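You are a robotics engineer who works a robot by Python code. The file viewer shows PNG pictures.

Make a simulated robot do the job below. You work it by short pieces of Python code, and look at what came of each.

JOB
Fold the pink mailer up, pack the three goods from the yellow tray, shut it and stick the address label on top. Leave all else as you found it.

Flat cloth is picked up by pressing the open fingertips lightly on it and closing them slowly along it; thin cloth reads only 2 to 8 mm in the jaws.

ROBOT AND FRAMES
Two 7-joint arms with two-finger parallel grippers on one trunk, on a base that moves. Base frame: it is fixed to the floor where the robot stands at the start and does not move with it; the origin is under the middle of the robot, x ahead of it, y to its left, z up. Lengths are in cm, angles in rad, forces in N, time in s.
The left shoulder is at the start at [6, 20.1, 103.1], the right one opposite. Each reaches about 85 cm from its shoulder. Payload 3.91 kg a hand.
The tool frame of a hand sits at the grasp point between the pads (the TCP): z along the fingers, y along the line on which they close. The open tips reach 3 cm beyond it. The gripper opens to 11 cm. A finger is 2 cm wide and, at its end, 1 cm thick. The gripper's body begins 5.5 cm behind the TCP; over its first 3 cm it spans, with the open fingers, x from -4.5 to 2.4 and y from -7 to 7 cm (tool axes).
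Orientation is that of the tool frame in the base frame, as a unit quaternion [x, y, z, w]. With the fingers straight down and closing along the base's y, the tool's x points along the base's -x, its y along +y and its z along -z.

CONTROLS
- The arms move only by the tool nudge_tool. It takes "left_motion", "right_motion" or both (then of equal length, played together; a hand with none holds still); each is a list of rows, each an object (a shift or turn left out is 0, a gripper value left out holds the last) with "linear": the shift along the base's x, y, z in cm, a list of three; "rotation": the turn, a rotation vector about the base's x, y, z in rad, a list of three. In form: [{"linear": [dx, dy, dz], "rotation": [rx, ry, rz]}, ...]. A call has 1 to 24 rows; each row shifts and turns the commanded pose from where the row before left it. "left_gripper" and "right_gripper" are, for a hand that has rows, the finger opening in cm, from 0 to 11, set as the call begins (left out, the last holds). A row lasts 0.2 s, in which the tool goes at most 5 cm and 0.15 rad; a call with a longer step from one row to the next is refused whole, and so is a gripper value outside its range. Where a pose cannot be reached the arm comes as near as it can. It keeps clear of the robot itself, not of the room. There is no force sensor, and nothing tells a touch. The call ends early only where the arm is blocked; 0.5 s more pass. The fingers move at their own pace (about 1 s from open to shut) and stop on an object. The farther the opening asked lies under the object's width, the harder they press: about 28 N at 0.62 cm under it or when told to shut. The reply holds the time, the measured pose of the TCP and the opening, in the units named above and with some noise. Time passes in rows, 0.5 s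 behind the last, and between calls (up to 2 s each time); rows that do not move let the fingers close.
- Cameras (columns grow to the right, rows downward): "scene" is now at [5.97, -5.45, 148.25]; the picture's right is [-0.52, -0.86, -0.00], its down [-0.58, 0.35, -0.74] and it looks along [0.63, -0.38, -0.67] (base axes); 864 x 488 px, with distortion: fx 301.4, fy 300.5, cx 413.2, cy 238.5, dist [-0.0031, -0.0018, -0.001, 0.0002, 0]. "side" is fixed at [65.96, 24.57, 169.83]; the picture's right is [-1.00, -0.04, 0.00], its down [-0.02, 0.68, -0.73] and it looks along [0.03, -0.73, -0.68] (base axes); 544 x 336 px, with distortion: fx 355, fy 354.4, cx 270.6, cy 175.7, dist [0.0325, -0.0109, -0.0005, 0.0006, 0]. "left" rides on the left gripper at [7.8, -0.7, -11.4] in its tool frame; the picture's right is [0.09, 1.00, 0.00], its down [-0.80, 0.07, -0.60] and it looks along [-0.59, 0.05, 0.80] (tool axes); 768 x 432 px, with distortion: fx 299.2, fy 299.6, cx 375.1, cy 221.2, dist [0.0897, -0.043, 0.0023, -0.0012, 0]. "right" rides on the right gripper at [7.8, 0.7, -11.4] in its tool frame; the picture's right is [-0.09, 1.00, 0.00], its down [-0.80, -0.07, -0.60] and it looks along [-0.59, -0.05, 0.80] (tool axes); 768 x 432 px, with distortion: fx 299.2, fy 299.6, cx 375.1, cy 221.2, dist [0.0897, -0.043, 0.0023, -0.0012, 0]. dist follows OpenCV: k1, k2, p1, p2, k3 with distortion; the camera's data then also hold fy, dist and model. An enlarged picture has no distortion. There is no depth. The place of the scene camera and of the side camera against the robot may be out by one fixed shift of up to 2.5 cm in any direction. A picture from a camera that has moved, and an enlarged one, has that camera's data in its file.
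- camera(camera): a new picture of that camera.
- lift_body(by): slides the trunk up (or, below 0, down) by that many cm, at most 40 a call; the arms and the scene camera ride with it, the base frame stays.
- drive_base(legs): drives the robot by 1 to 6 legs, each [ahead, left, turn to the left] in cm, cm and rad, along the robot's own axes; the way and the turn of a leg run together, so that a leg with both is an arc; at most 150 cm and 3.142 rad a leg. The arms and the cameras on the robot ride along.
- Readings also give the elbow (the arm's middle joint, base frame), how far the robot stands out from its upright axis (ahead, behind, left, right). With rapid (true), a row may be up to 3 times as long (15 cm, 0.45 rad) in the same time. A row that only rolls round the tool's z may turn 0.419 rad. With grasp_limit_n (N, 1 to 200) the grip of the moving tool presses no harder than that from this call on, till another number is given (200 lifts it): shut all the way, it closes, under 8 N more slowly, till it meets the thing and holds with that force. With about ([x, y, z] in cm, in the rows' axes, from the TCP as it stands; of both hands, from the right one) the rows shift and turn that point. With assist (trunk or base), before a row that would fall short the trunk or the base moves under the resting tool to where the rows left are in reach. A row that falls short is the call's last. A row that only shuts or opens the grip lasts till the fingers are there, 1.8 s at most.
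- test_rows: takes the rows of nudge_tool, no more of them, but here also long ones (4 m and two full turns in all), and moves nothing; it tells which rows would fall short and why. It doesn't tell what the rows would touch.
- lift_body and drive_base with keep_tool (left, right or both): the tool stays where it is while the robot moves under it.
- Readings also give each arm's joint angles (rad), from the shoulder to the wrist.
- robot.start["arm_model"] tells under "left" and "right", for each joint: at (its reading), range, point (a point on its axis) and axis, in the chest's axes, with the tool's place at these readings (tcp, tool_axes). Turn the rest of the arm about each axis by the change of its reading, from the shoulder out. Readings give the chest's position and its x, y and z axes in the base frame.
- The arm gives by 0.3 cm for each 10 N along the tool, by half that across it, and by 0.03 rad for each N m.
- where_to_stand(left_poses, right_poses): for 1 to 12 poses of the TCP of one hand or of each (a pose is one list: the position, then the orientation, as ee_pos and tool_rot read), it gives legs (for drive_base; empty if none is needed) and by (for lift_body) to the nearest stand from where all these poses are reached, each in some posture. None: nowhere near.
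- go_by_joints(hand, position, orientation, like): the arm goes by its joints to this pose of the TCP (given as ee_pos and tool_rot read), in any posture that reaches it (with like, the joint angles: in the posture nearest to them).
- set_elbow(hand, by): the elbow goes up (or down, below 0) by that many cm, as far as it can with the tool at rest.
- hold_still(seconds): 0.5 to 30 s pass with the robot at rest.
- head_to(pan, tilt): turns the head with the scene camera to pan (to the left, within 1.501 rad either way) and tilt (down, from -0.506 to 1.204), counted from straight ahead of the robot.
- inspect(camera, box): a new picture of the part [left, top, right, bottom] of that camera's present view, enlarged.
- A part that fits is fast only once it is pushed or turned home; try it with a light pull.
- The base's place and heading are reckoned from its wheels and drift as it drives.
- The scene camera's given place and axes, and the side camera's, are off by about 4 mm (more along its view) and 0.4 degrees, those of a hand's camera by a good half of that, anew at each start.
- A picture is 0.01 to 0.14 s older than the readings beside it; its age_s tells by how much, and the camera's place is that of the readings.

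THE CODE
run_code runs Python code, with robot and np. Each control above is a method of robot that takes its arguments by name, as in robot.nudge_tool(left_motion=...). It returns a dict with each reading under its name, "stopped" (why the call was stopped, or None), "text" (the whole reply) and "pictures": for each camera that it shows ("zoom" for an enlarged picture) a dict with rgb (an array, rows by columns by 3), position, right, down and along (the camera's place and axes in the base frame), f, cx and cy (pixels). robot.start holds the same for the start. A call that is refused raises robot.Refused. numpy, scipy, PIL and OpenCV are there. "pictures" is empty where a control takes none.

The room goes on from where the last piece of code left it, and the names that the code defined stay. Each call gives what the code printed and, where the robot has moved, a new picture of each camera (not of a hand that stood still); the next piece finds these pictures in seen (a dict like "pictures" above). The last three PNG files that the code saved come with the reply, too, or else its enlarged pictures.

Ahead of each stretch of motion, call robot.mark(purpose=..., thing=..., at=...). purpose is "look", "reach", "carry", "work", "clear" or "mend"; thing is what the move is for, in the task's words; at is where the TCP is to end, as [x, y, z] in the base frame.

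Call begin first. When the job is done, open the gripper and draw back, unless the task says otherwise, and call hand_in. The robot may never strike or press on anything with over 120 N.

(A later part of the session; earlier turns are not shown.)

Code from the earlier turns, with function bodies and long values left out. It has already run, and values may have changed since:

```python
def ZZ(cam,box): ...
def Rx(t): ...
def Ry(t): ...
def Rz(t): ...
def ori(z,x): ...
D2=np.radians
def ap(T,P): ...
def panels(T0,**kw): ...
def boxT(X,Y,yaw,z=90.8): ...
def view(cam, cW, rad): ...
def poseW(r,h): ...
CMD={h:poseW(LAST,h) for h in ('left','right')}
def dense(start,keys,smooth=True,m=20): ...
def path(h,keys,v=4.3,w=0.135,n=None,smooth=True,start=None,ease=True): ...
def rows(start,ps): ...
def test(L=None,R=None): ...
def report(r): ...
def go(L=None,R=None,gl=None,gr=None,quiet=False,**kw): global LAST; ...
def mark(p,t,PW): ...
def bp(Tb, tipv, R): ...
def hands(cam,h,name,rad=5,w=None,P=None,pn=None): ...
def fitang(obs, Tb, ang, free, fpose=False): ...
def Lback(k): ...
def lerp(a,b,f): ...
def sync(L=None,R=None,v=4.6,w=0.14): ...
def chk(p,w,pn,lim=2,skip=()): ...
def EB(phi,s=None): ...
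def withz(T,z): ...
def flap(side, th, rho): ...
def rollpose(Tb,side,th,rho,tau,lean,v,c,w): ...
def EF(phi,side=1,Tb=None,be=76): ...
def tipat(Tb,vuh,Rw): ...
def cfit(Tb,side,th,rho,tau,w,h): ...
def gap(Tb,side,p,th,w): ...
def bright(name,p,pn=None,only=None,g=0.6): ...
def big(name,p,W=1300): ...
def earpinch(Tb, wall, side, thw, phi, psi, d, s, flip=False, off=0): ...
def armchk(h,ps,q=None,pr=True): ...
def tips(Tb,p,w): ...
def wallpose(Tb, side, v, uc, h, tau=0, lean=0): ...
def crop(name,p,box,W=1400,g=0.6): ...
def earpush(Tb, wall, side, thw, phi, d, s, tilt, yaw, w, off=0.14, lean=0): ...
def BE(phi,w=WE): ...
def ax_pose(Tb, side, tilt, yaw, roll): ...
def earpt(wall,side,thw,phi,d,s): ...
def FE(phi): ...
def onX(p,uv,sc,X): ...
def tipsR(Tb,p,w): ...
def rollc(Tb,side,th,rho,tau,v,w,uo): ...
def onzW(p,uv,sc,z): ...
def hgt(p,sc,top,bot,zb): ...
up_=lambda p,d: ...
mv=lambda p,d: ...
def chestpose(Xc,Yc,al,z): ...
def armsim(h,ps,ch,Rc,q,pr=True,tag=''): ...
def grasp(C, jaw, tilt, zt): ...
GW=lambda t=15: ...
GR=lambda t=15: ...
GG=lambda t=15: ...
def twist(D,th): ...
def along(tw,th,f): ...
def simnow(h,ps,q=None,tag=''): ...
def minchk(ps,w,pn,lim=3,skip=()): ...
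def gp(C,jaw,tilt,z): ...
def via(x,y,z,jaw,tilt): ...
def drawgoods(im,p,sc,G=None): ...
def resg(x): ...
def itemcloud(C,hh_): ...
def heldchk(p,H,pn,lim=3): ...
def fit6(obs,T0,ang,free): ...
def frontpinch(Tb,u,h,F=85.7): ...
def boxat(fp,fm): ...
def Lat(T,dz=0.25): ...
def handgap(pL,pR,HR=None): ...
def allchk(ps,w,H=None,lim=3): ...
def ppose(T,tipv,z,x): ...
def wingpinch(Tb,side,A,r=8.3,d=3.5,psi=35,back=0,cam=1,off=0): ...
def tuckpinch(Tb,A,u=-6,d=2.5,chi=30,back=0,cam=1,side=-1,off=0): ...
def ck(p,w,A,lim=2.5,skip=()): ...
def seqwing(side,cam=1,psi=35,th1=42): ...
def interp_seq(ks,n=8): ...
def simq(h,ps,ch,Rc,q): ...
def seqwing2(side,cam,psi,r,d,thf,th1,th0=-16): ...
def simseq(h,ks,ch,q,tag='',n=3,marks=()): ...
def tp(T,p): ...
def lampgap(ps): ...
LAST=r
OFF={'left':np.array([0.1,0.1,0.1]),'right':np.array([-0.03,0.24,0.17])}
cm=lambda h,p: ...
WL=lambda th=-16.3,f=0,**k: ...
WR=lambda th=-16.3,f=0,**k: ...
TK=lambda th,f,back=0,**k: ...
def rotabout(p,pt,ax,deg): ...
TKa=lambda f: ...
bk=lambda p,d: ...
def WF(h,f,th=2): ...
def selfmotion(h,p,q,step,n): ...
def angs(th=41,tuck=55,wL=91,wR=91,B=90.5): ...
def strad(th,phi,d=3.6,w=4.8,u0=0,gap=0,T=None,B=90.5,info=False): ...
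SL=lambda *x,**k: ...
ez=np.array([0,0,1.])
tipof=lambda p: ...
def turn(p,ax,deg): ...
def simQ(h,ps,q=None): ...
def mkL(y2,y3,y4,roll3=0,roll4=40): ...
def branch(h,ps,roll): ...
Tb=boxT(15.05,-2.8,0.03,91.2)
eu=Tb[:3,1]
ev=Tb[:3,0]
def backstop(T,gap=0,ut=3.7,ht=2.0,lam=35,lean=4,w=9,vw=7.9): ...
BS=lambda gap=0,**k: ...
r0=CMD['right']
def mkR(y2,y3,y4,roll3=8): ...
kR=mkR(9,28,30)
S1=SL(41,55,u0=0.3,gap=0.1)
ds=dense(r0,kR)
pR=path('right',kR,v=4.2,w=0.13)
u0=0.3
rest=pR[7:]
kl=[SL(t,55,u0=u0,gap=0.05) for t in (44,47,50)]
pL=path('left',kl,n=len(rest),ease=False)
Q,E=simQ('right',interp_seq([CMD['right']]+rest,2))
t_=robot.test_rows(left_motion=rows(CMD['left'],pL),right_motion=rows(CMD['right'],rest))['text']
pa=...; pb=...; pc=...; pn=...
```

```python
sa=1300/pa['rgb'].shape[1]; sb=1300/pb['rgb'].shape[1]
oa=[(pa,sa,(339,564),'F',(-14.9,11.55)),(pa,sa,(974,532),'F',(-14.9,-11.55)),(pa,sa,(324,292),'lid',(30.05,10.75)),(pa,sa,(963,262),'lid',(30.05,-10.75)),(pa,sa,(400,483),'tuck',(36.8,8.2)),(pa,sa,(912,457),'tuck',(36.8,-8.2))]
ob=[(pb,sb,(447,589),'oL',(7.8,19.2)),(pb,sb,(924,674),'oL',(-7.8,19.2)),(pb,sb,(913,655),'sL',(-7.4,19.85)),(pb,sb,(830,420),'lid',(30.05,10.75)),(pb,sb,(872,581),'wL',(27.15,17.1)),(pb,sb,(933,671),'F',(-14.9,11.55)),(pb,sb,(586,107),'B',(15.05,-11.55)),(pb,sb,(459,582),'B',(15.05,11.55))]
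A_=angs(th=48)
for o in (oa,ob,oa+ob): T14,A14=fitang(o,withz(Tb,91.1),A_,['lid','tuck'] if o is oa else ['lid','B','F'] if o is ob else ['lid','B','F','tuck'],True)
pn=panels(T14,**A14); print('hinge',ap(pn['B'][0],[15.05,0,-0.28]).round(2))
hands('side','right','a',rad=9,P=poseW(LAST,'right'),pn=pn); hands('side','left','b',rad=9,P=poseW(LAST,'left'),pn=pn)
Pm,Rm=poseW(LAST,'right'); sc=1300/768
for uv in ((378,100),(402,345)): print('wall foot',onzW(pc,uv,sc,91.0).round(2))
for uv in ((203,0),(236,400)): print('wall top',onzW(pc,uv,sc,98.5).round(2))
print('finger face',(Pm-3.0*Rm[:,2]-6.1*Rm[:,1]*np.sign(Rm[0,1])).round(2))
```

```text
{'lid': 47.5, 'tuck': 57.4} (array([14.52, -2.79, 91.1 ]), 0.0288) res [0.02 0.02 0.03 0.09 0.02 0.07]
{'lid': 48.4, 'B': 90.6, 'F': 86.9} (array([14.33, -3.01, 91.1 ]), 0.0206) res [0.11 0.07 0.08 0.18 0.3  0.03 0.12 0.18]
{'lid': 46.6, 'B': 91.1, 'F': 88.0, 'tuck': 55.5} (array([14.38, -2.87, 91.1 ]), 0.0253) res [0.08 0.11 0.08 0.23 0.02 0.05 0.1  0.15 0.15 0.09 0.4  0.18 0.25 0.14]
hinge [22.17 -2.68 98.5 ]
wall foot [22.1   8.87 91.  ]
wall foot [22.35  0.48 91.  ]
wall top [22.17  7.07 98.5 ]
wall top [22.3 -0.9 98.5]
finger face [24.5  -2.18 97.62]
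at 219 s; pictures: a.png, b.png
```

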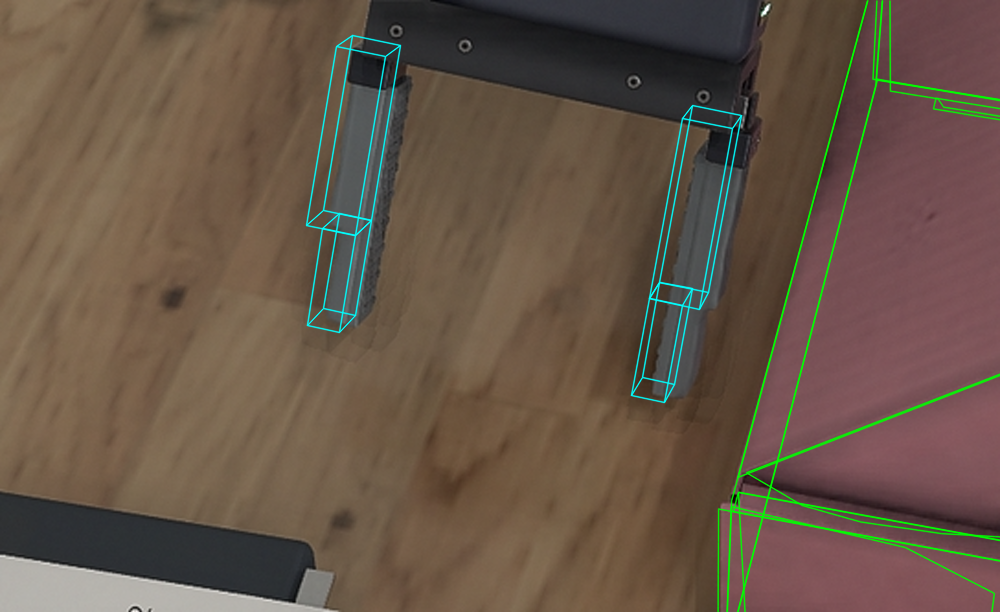

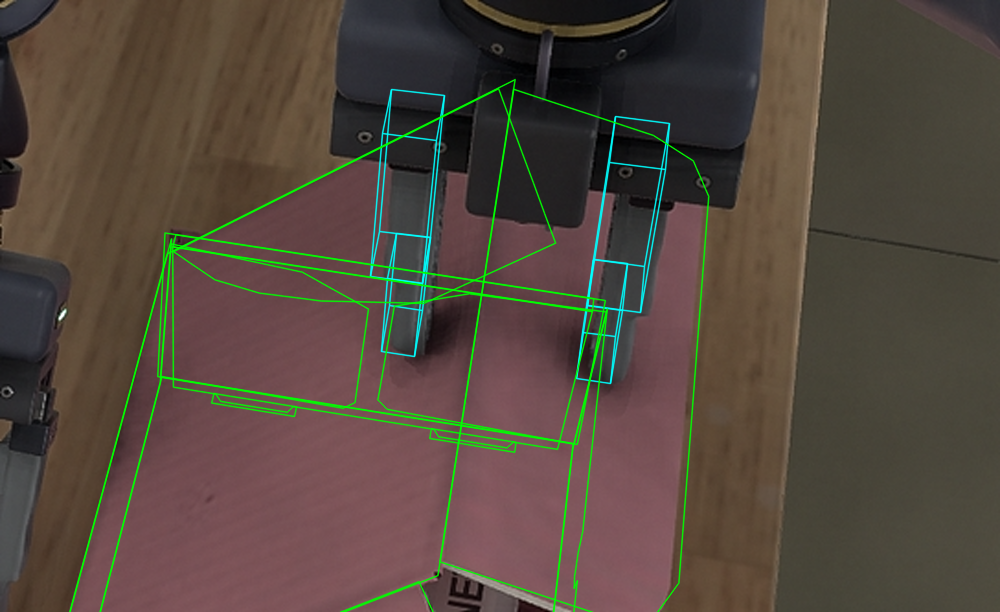

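```python
Tb=boxT(14.62,-2.8,0.028,91.2); eu=Tb[:3,1]; ev=Tb[:3,0]
print(CMD['left'][0].round(2),SL(48.3,56,u0=u0)[0].round(2))
RB=mv(CMD['right'],-1.95*ev-0.15*eu)
mark('reach','back wall of the mailer, to brace it',RB[0])
go(R=path('right',[RB],v=1.0,ease=False),quiet=True); report(LAST)
kl=[SL(t,f,u0=u0,d=3.7) for t,f in zip(np.linspace(48.5,52,10),np.linspace(58,109,10))]
mark('work','tuck flap of the mailer lid',kl[-1][0])
go(L=kl)
pn=panels(withz(Tb,91.1),**angs(th=52,tuck=107))
pa=view('scene',ap(Tb,[-1,0,8]),14); bright('a',pa,pn,g=0.7)
pb=view('side',ap(Tb,[2,2,7]),14); bright('b',pb,None,g=0.7)
```

```text
[ 10.1   -2.75 110.39] [ 10.    -2.73 110.67]
left W [ 10.15  -2.69 110.44] meas-cmd [0.05 0.06 0.05] [ 0.006  0.006 -0.003] grip 4.79 q [-0.169, 0.714, 0.574, 1.538, -0.648, 1.312, 2.52]
right W [28.58 -0.38 95.52] meas-cmd [0.04 0.42 0.04] [-0.001  0.002 -0.001] grip 8.96 q [0.159, 1.325, 0.785, 0.993, -0.632, 0.939, 1.972]
['time_s: 220.1', "right joints allow a turn about the tool's z of: [1.571, -5.061]"] stopped: None
left W [ 10.73  -2.75 108.1 ] meas-cmd [-0.05 -0.04  0.33] [ 0.005  0.003 -0.005] grip 4.81 q [-0.204, 0.663, 0.52, 1.724, -0.857, 1.058, 2.69]
right W [28.69 -0.47 95.48] meas-cmd [ 0.14  0.33 -0.  ] [0.001 0.005 0.002] grip 8.94 q [0.157, 1.326, 0.787, 0.984, -0.63, 0.948, 1.969]
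['time_s: 222.4', "left joints allow a turn about the tool's z of: [5.934, -0.349]"] stopped: None
at 222 s; pictures: scene, right, left, side, a.png, b.png
```

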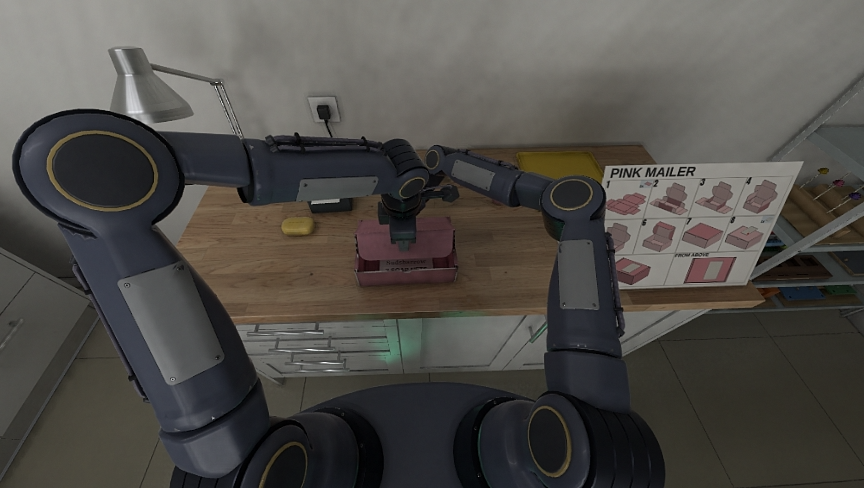

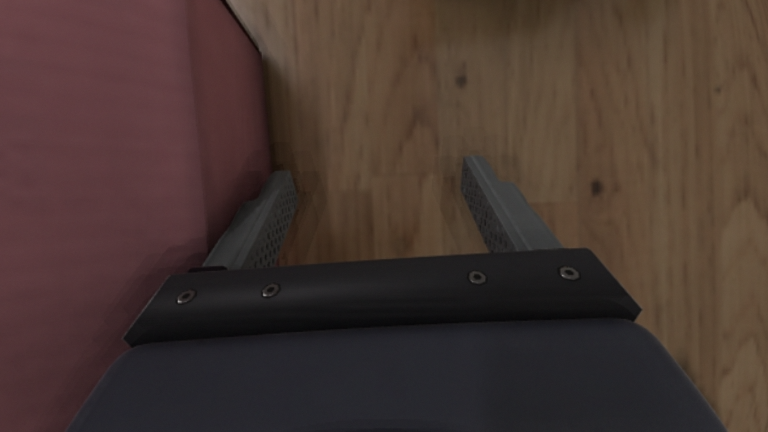

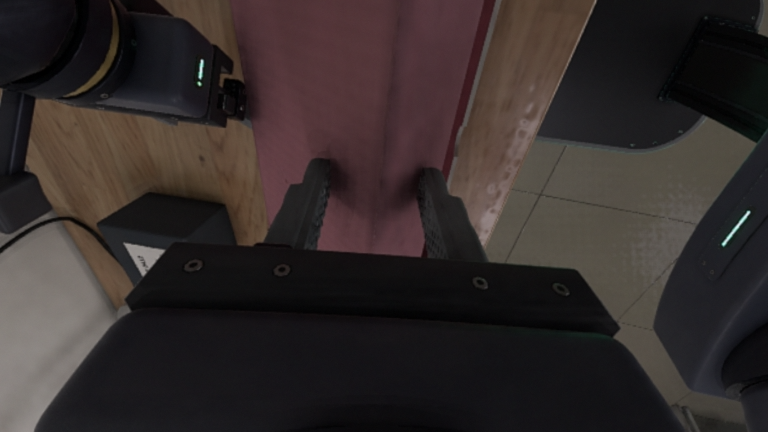

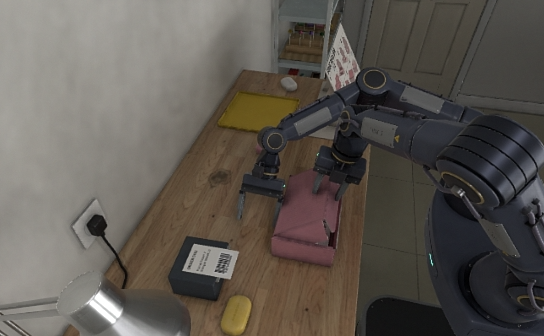

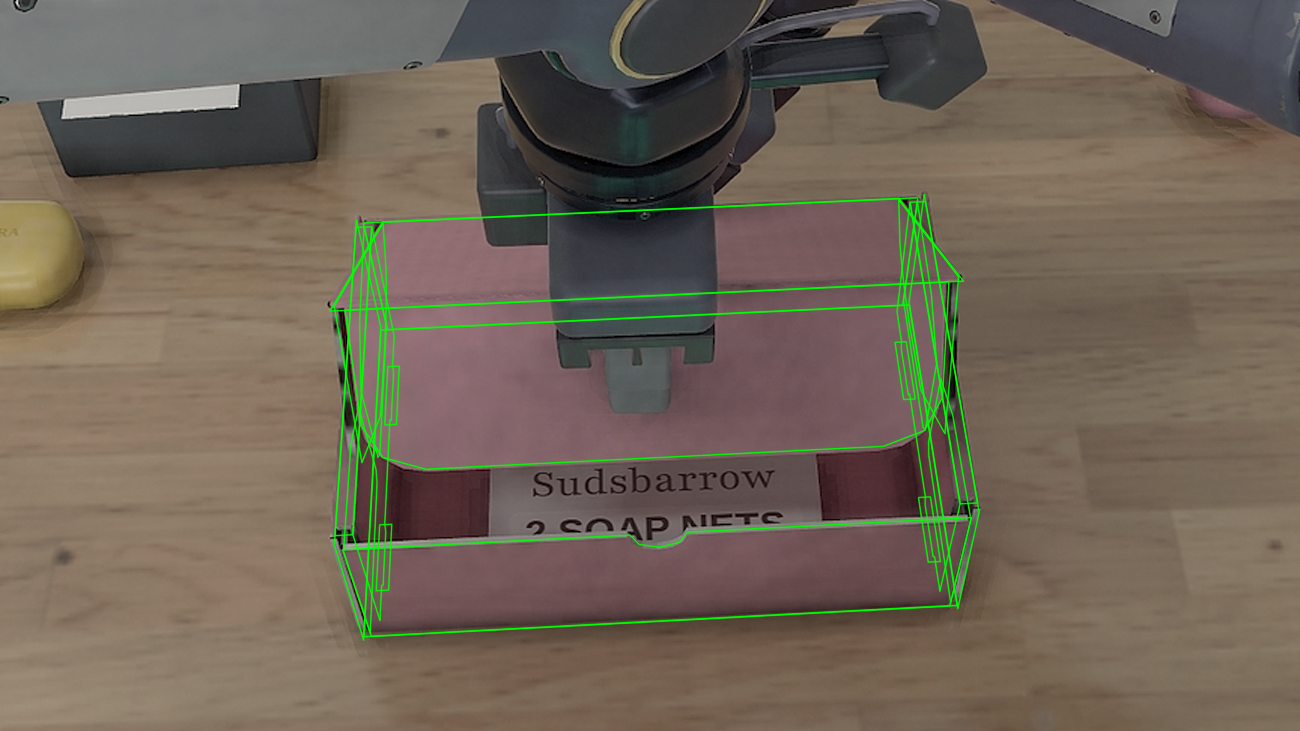

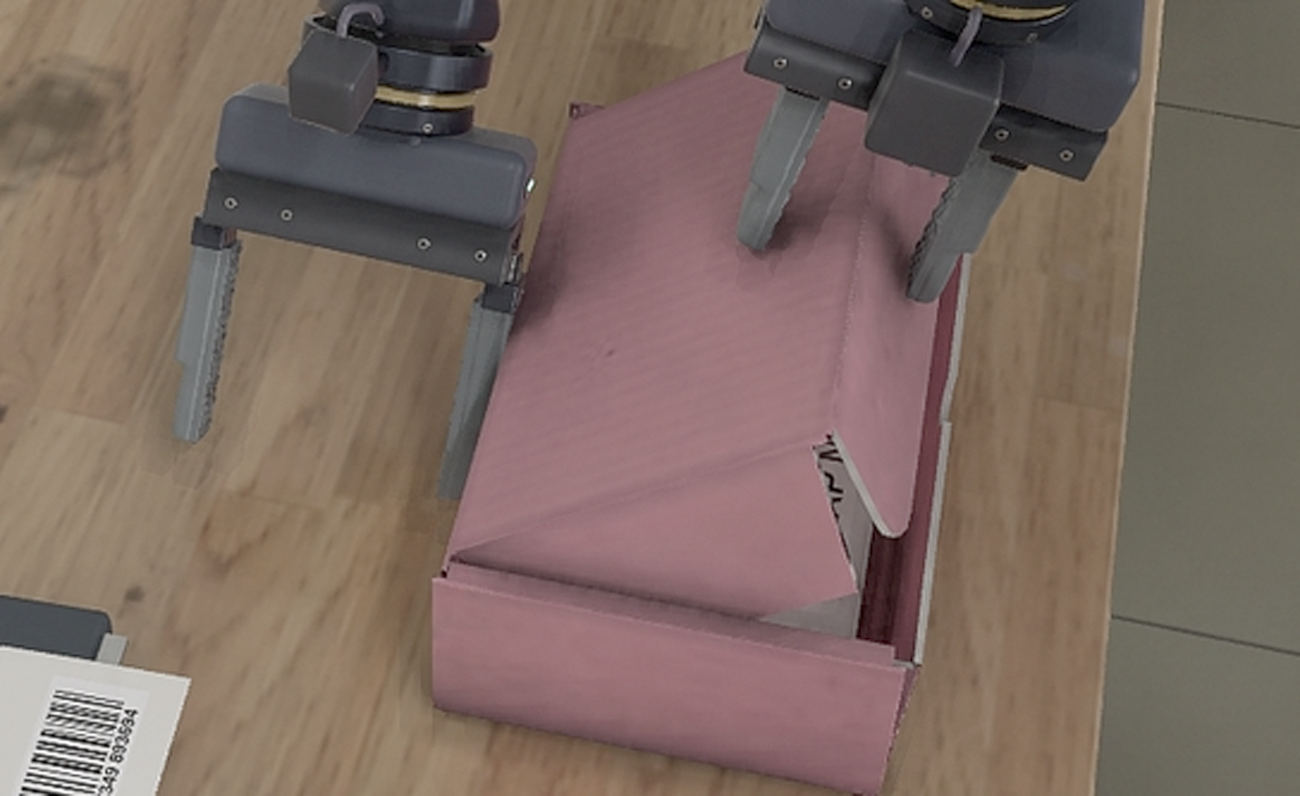

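```python
sb=1300/pb['rgb'].shape[1]
ob=[(pb,sb,(433,579),'oL',(7.8,19.2)),(pb,sb,(906,666),'oL',(-7.8,19.2)),(pb,sb,(894,647),'sL',(-7.4,19.85)),(pb,sb,(829,440),'lid',(30.05,10.75)),(pb,sb,(856,593),'wL',(27.15,17.1)),(pb,sb,(914,661),'F',(-14.9,11.55)),(pb,sb,(574,105),'B',(15.05,-11.55)),(pb,sb,(444,574),'B',(15.05,11.55)),(pb,sb,(878,530),'tuck',(34.8,10.25)),(pb,sb,(941,422),'F',(-14.9,1.05))]
T15,A15=fitang(ob,withz(Tb,91.1),angs(th=52,tuck=107),['lid','B','F','tuck'],True)
pn_=panels(T15,**A15); H=ap(pn_['B'][0],[15.05,0,-0.14]); print('tip radius',np.linalg.norm(ap(pn_['tuck'][0],[36.8,0,-0.28])-H).round(2),'wall radius',np.linalg.norm(ap(pn_['F'][0],[-14.9,0,0])-H).round(2))
bright('b',pb,pn_,g=0.7,only=['oL','sL','lid','tuck','wL','F'])
kl=[SL(t,109,u0=u0,d=3.7) for t in np.linspace(52,72,9)[1:]]
for t,p_ in zip(np.linspace(52,72,9)[1:][-3:],kl[-3:]): print(t,chk(p_,4.8,panels(Tb,**angs(th=t,tuck=107)),2,('fing-lid','fing-tuck')))
Q,E=simQ('left',kl); print(Q[-1].round(2),E.max()); test(L=kl)
```

```text
{'lid': 53.0, 'B': 90.3, 'F': 87.2, 'tuck': 104.5} (array([14.57, -3.02, 91.1 ]), 0.0166) res [0.06 0.08 0.09 0.16 0.25 0.11 0.1  0.18 0.03 0.09]
tip radius 15.24 wall radius 15.75
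67.0 ['fing-F 1.9']
69.5 ['fing-F 1.2']
72.0 ['fing-F 0.6']
[-1.22  0.75 -0.7   2.08 -0.66  0.26  2.82] 3.317162729023057e-07
8 rows: every row is in reach
at 222 s; pictures: scene, side, b.png
```

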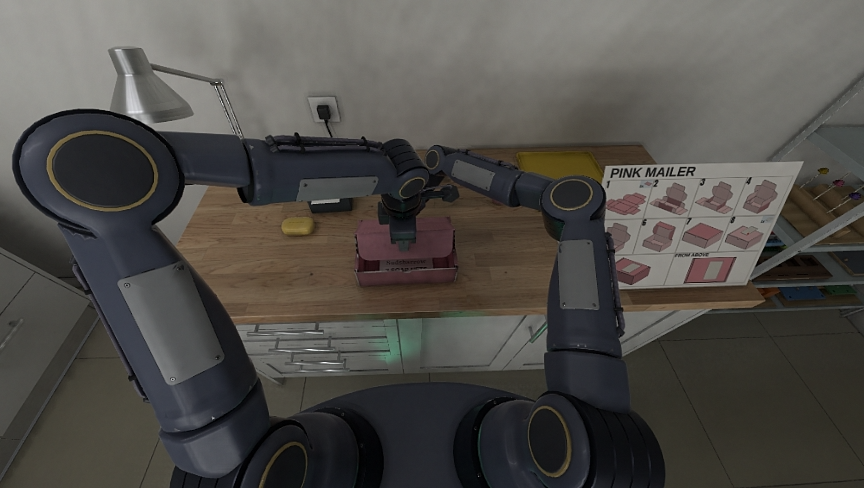

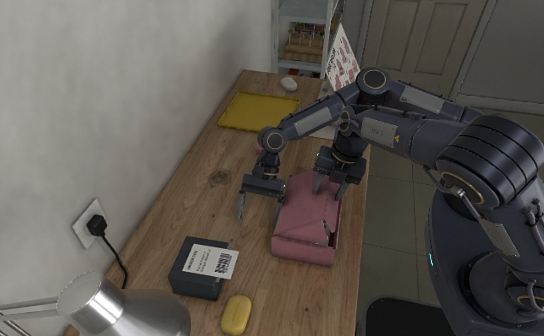

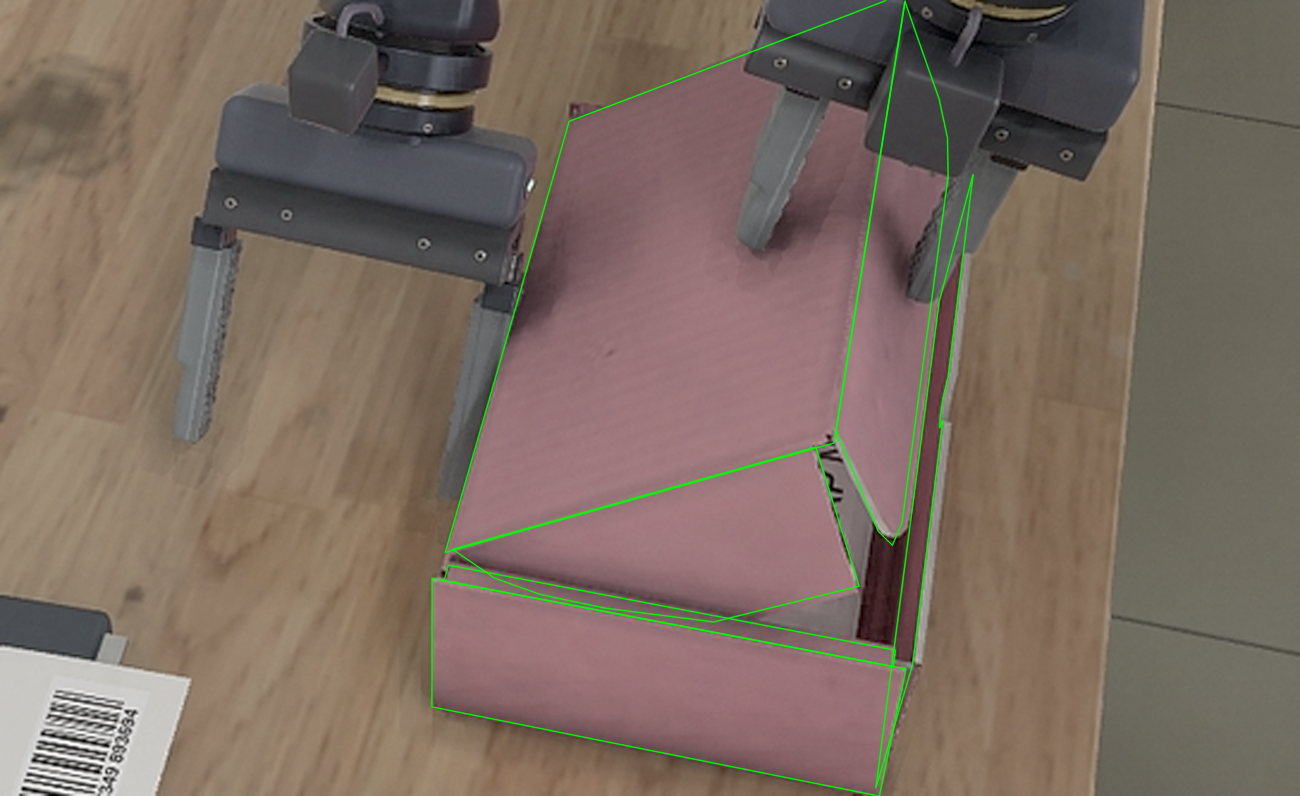

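```python
kl=[SL(t,f,u0=u0,d=3.7) for t,f in zip(np.linspace(52,71,9)[1:],(110.5,111.5,112,112,112,112,111,110))]
mark('work','mailer lid, tuck flap going inside the front wall',kl[-1][0])
go(L=kl)
pn=panels(withz(Tb,91.1),**angs(th=70.5,tuck=107))
pa=view('scene',ap(Tb,[-1,0,8]),14); bright('a',pa,None,g=0.7)
pb=view('side',ap(Tb,[0,2,7]),14); bright('b',pb,None,g=0.7)
```

```text
left W [  8.41  -2.81 103.73] meas-cmd [-0.06 -0.04  0.16] [ 0.007  0.006 -0.004] grip 4.83 q [-1.023, 0.654, -0.447, 2.058, -0.937, 0.401, 3.019]
right W [28.72 -0.52 95.45] meas-cmd [ 0.17  0.29 -0.03] [0.001 0.005 0.002] grip 8.92 q [0.157, 1.328, 0.787, 0.981, -0.63, 0.949, 1.969]
['time_s: 224.6', "left joints allow a turn about the tool's z of: [6.283, -1.92]"] stopped: None
at 225 s; pictures: scene, left, side, a.png, b.png
```

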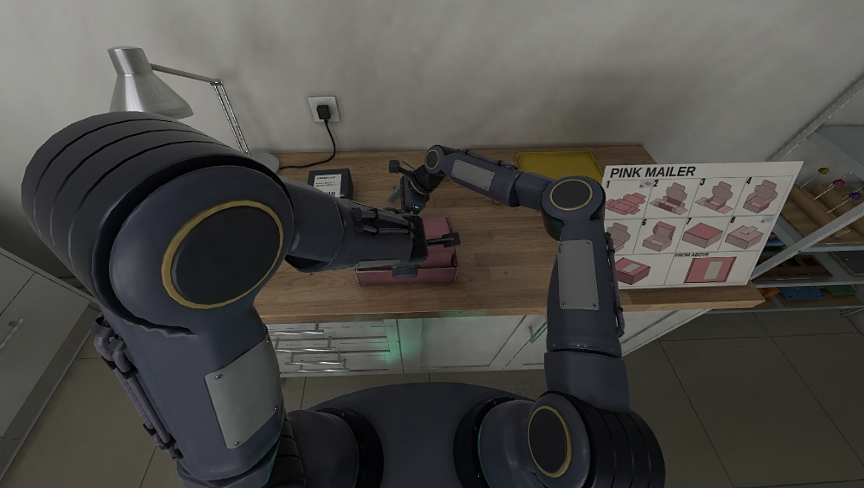

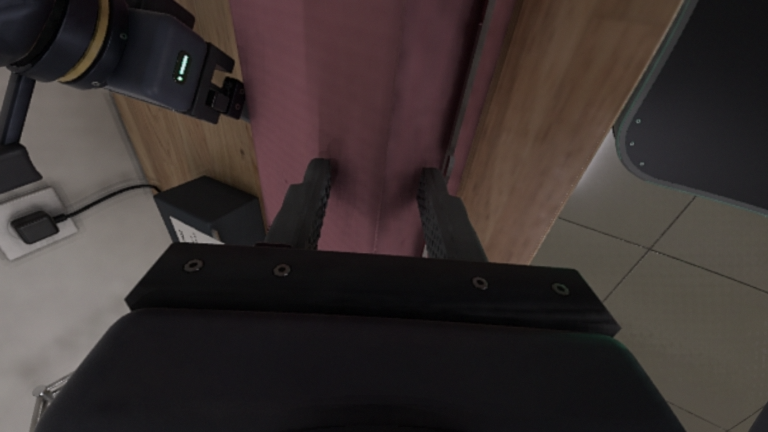

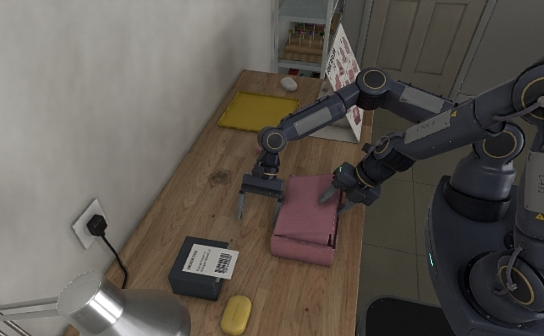

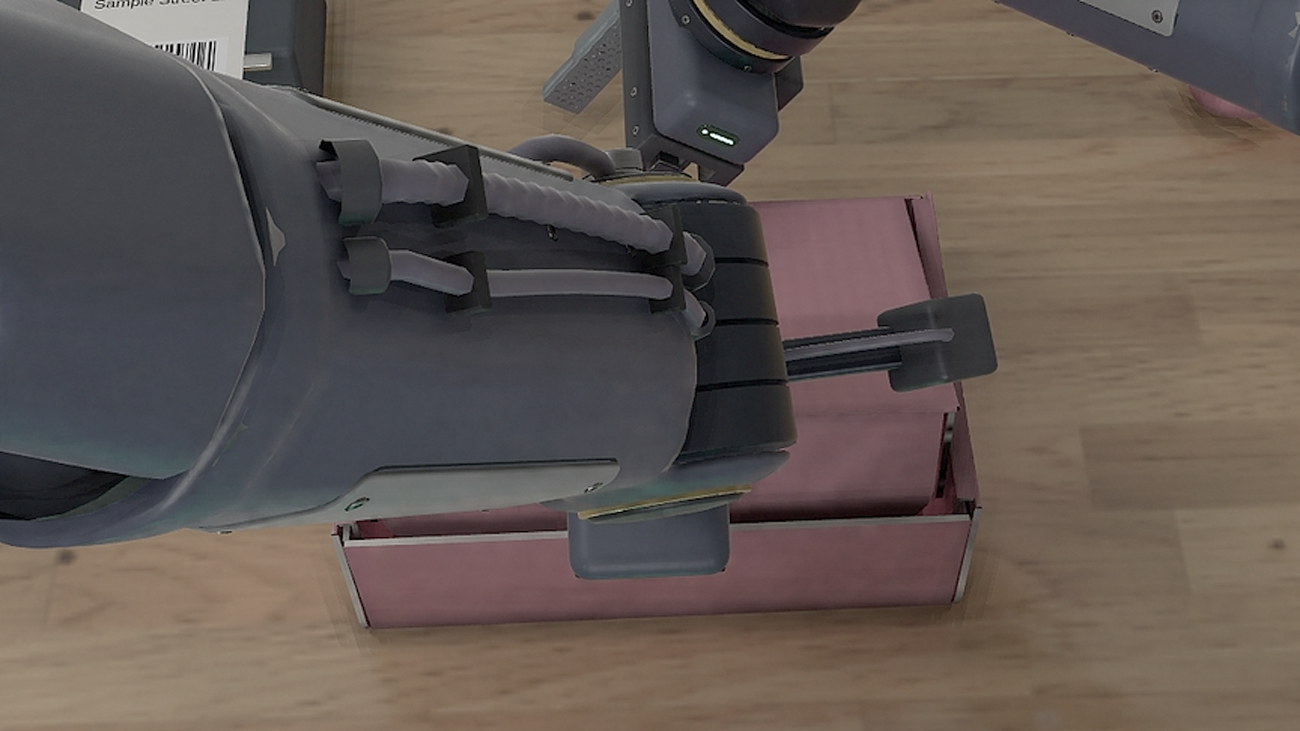

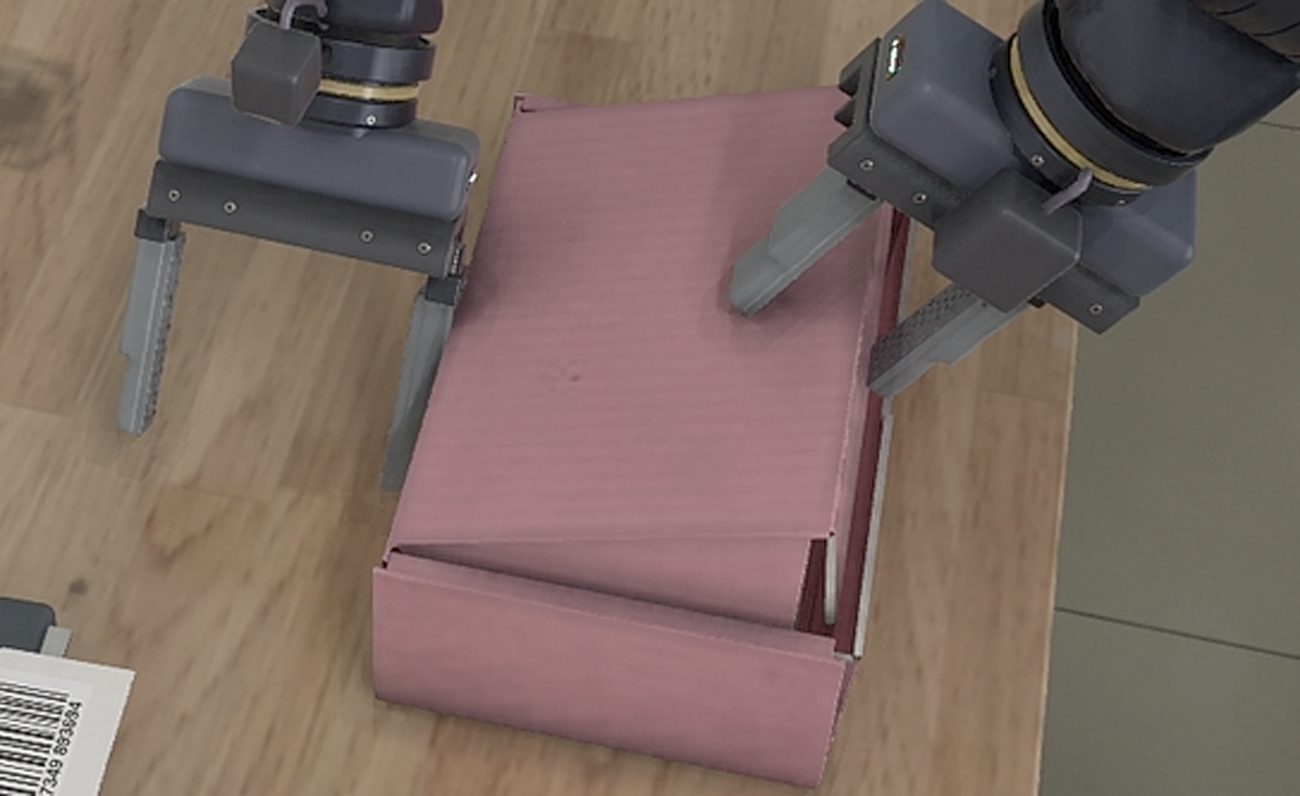

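```python
def lidpress(th,gam,rU,u=0.3,w=4.8,depth=0.08):
    T=panels(Tb,**angs(th=th))['lid'][0]; be=D2(th-gam); j=np.array([np.sin(be),np.cos(be)])
    U=np.array([rU,-0.28-max(0,-np.cos(be))*0.85]); c=U+w/2*j; z=np.array([-np.cos(be),0,np.sin(be)])
    return cm('left',ppose(T,np.array([15.05+c[0],u,c[1]])+depth*z,z,[0,-1,0]))
strad(71,110,d=3.7,info=True)
sq=[(72,25,10.8),(73.5,19,10.85),(75.5,13,10.9),(78,7,11.0),(80.5,1.5,11.05),(83,-3,11.1),(85.5,-6,11.1),(87.5,-7.5,11.1),(89,-8,11.1),(90.3,-8,11.1)]
kl=[lidpress(*s) for s in sq]; print(CMD['left'][0].round(2),kl[0][0].round(2))
for s,p_ in zip(sq,kl): print(s,chk(p_,4.8,panels(Tb,**angs(th=s[0],tuck=91)),1.5,('fing-lid',)),round(handgap(p_,CMD['right']),1))
t_=robot.test_rows(left_motion=rows(CMD['left'],kl))['text']; print(t_)
if 'every row is in reach' in t_:
    mark('work','mailer lid, pressed shut',kl[-1][0])
    go(L=kl)
    pa=view('scene',ap(Tb,[-1,0,8]),14); bright('a',pa,None,g=0.7)
    pb=view('side',ap(Tb,[0,2,7]),14); bright('b',pb,None,g=0.7)
```

```text
beta 40 a 4.2 gamma 31
[  8.47  -2.77 103.57] [  8.53  -2.77 103.76]
(72, 25, 10.8) ['fing-F 1.1', 'fing-tuck 0.0'] 10.2
(73.5, 19, 10.85) ['fing-F 1.5', 'fing-tuck 0.0'] 10.4
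(75.5, 13, 10.9) ['fing-tuck 0.2'] 10.5
(78, 7, 11.0) ['fing-tuck 0.6'] 9.6
(80.5, 1.5, 11.05) ['fing-tuck 0.8'] 8.7
(83, -3, 11.1) ['fing-tuck 1.0'] 7.9
(85.5, -6, 11.1) ['fing-tuck 1.0'] 7.3
(87.5, -7.5, 11.1) ['fing-tuck 1.1'] 6.9
(89, -8, 11.1) ['fing-F 1.3', 'fing-tuck 1.3'] 6.8
(90.3, -8, 11.1) ['fing-F 1.1', 'fing-tuck 1.3'] 6.8
every row is in reach
left W [  9.35  -2.61 102.27] meas-cmd [0.31 0.14 0.18] [ 0.004 -0.005 -0.008] grip 4.77 q [-0.492, 0.789, -0.019, 1.588, -0.265, 1.068, 2.229]
right W [28.65 -0.48 95.46] meas-cmd [ 0.1   0.32 -0.02] [ 0.     0.004 -0.   ] grip 8.96 q [0.159, 1.323, 0.785, 0.99, -0.63, 0.942, 1.972]
['time_s: 226.8', "left joints allow a turn about the tool's z of: [5.76, -1.745]"] stopped: None
at 227 s; pictures: scene, left, side, a.png, b.png
```

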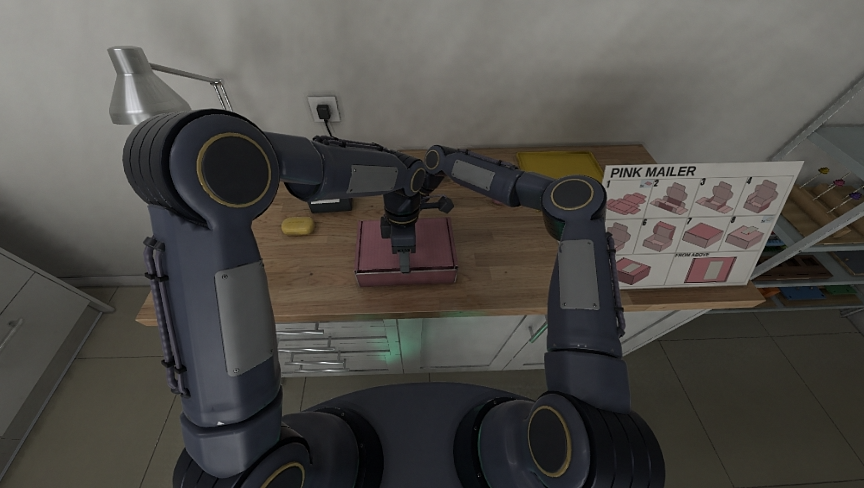

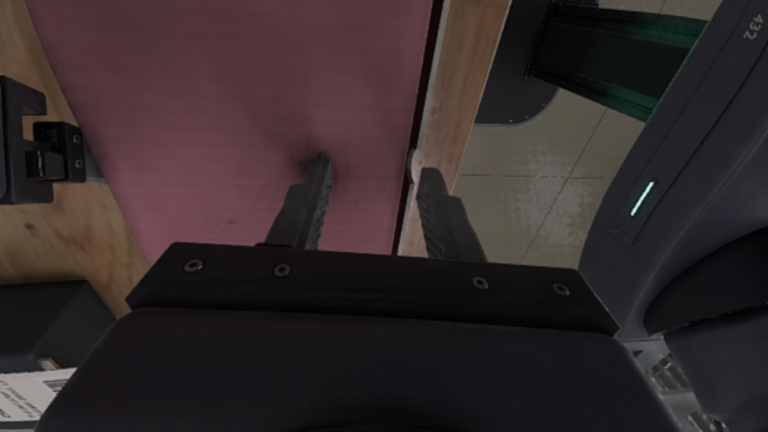

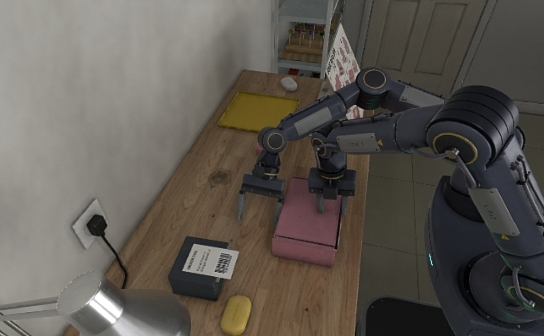

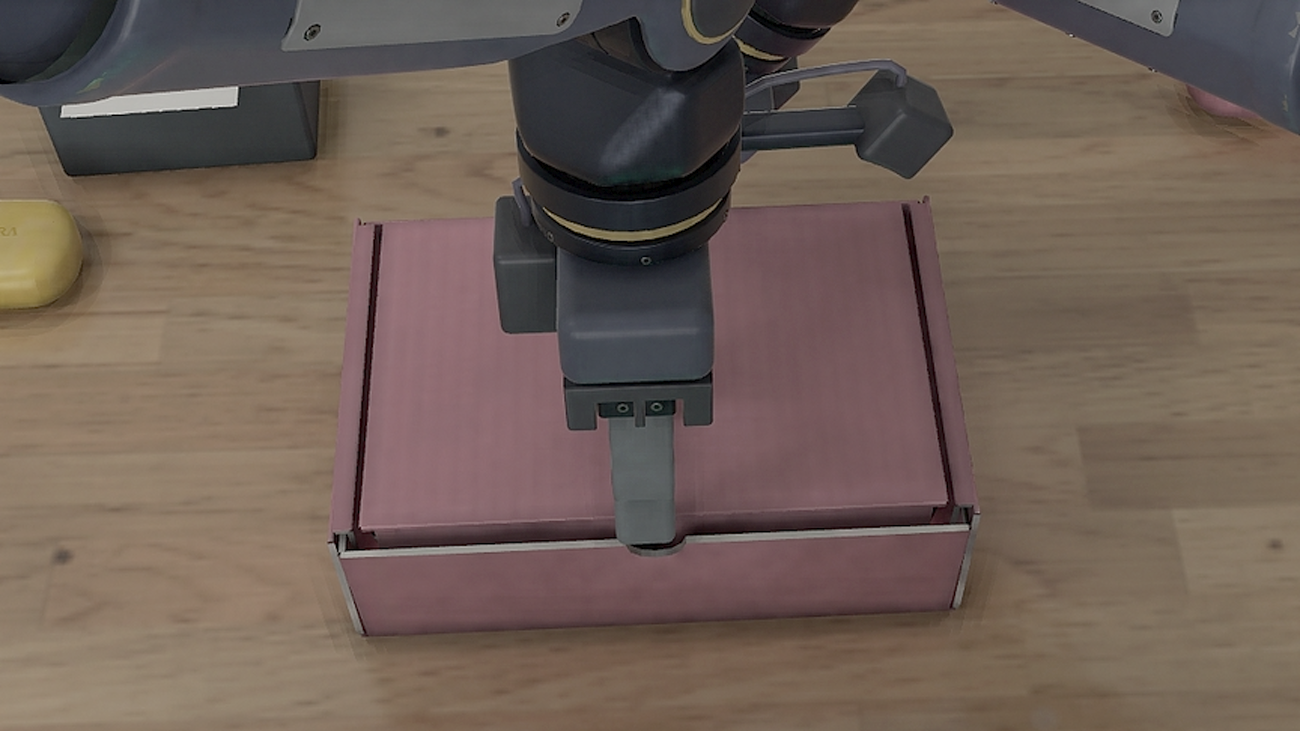

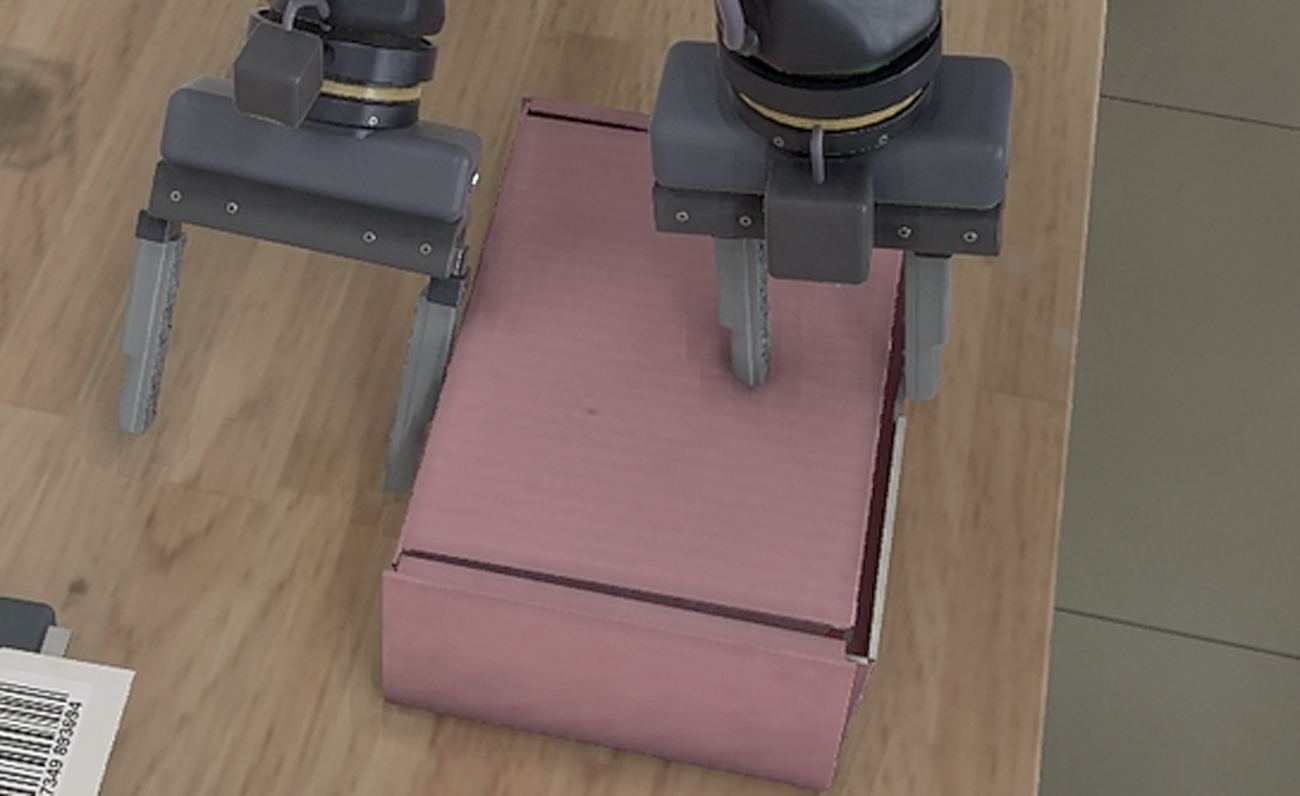

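```python
c_=CMD['left']; kl=[up_(c_,-0.25),up_(c_,-0.5),up_(c_,-0.65)]
mark('work','mailer lid, pressed shut',kl[-1][0])
go(L=kl)
pa=view('scene',ap(Tb,[-1,0,8]),14); bright('a',pa,None,g=0.7)
pb=view('side',ap(Tb,[0,2,7]),14); bright('b',pb,None,g=0.7)
```

```text
left W [  9.28  -2.72 101.81] meas-cmd [0.23 0.03 0.37] [ 0.004 -0.005 -0.008] grip 4.75 q [-0.49, 0.796, -0.021, 1.593, -0.269, 1.051, 2.231]
right W [28.65 -0.48 95.46] meas-cmd [ 0.1   0.32 -0.02] [ 0.     0.004 -0.   ] grip 8.96 q [0.159, 1.323, 0.785, 0.991, -0.63, 0.942, 1.972]
['time_s: 227.8', "left joints allow a turn about the tool's z of: [5.76, -1.745]"] stopped: None
at 228 s; pictures: scene, left, side, a.png, b.png
```

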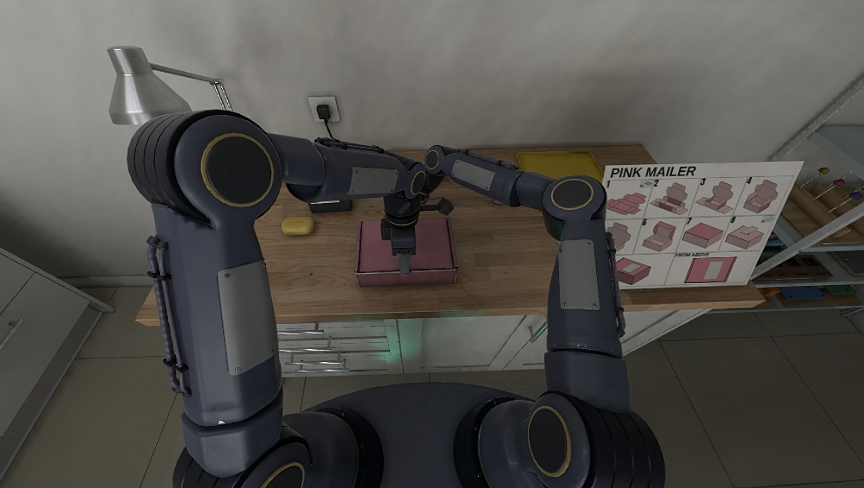

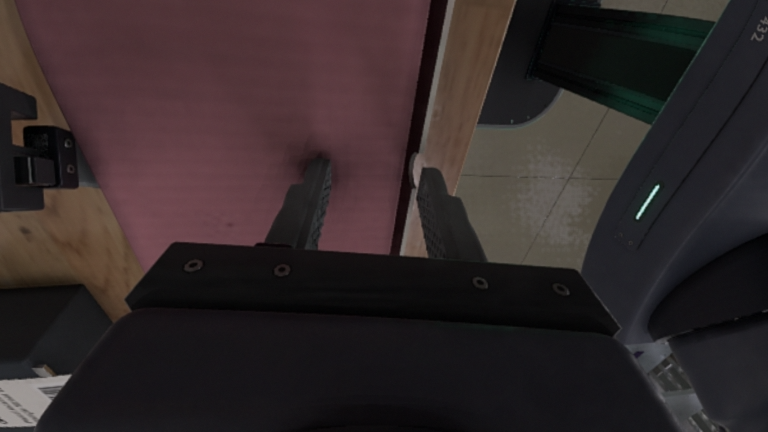

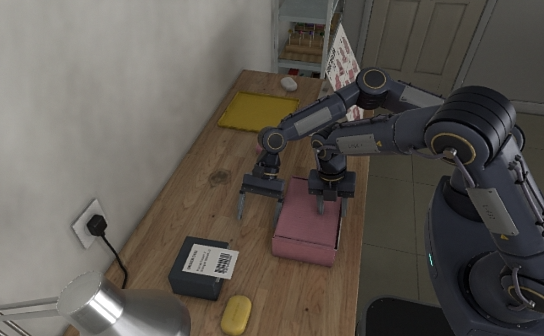

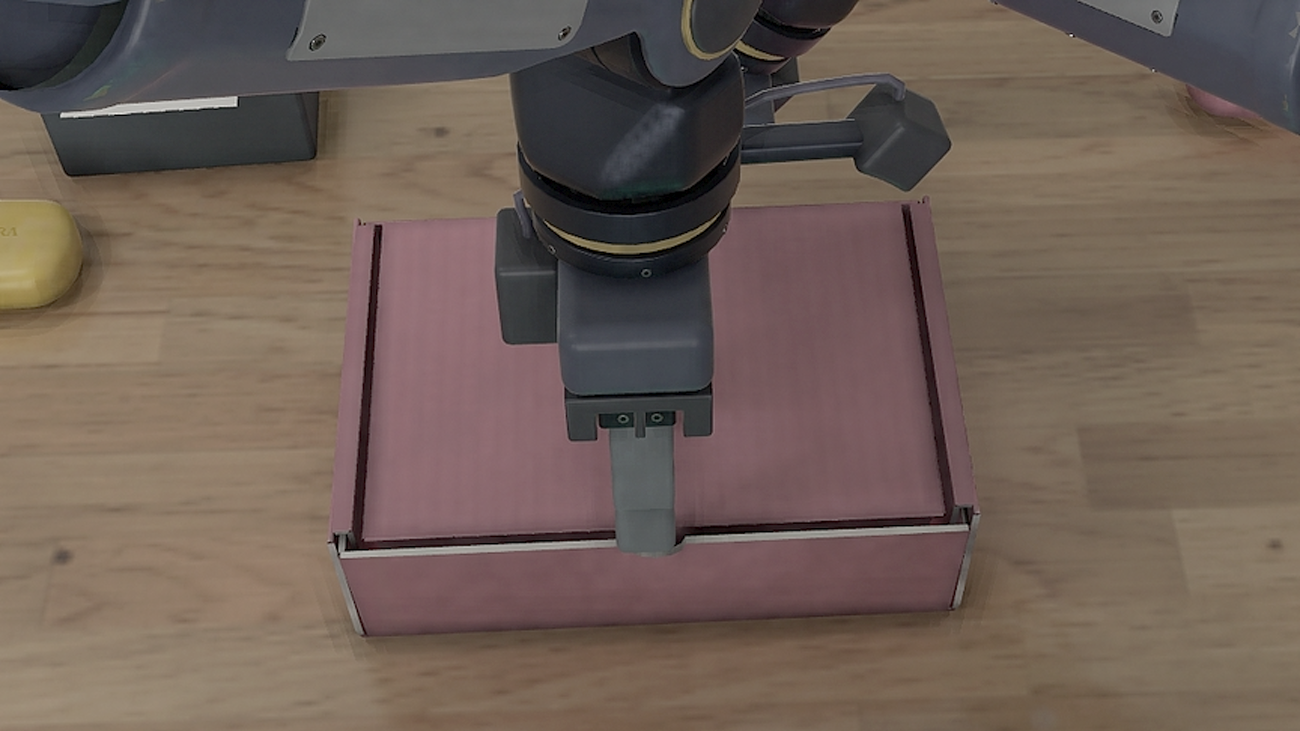

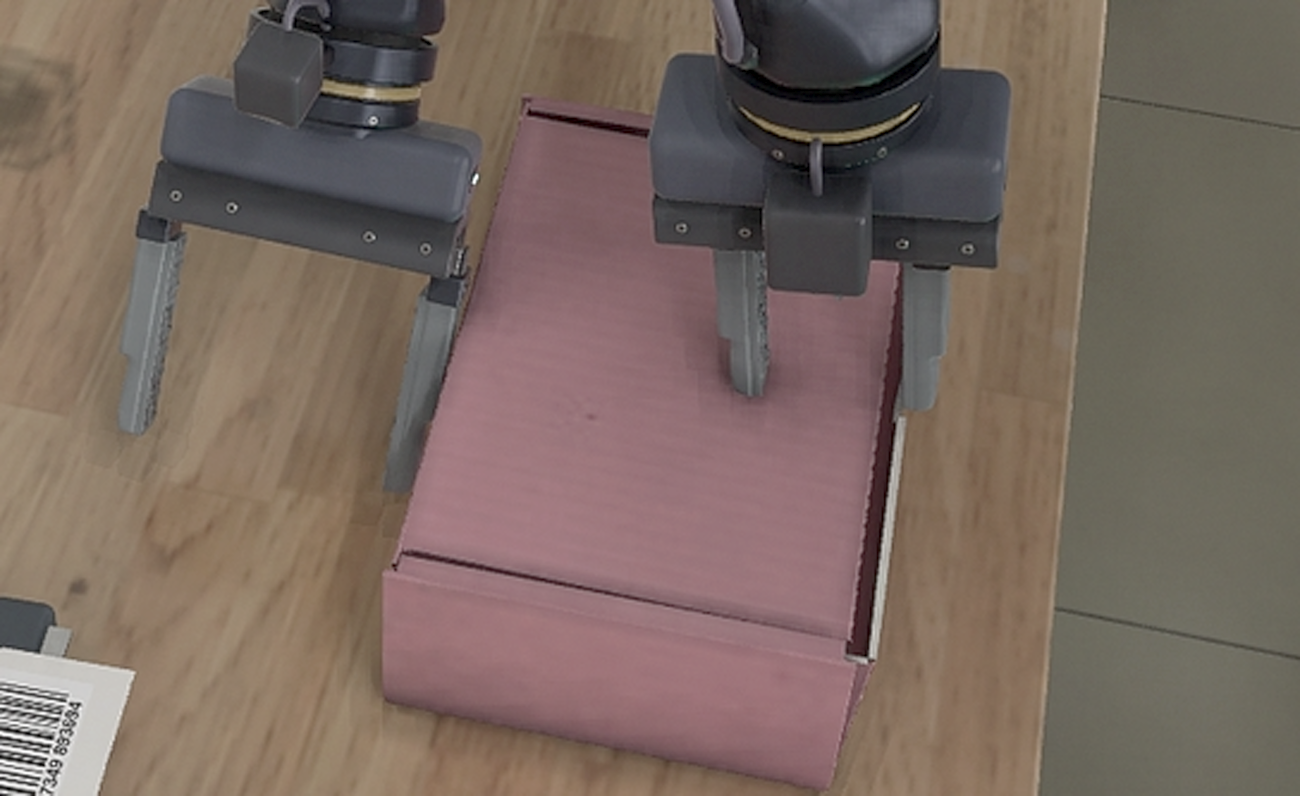

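```python
pl=view('side',np.array([34,19,96.]),7); bright('a',pl,None,g=0.7)
p=ZZ('scene',[660,195,790,290]); bright('b',p,None,g=0.7)
p=ZZ('scene',[600,225,700,295]); bright('c',p,None,g=0.7)
```

```text
at 228 s; pictures: a.png, b.png, c.png
```

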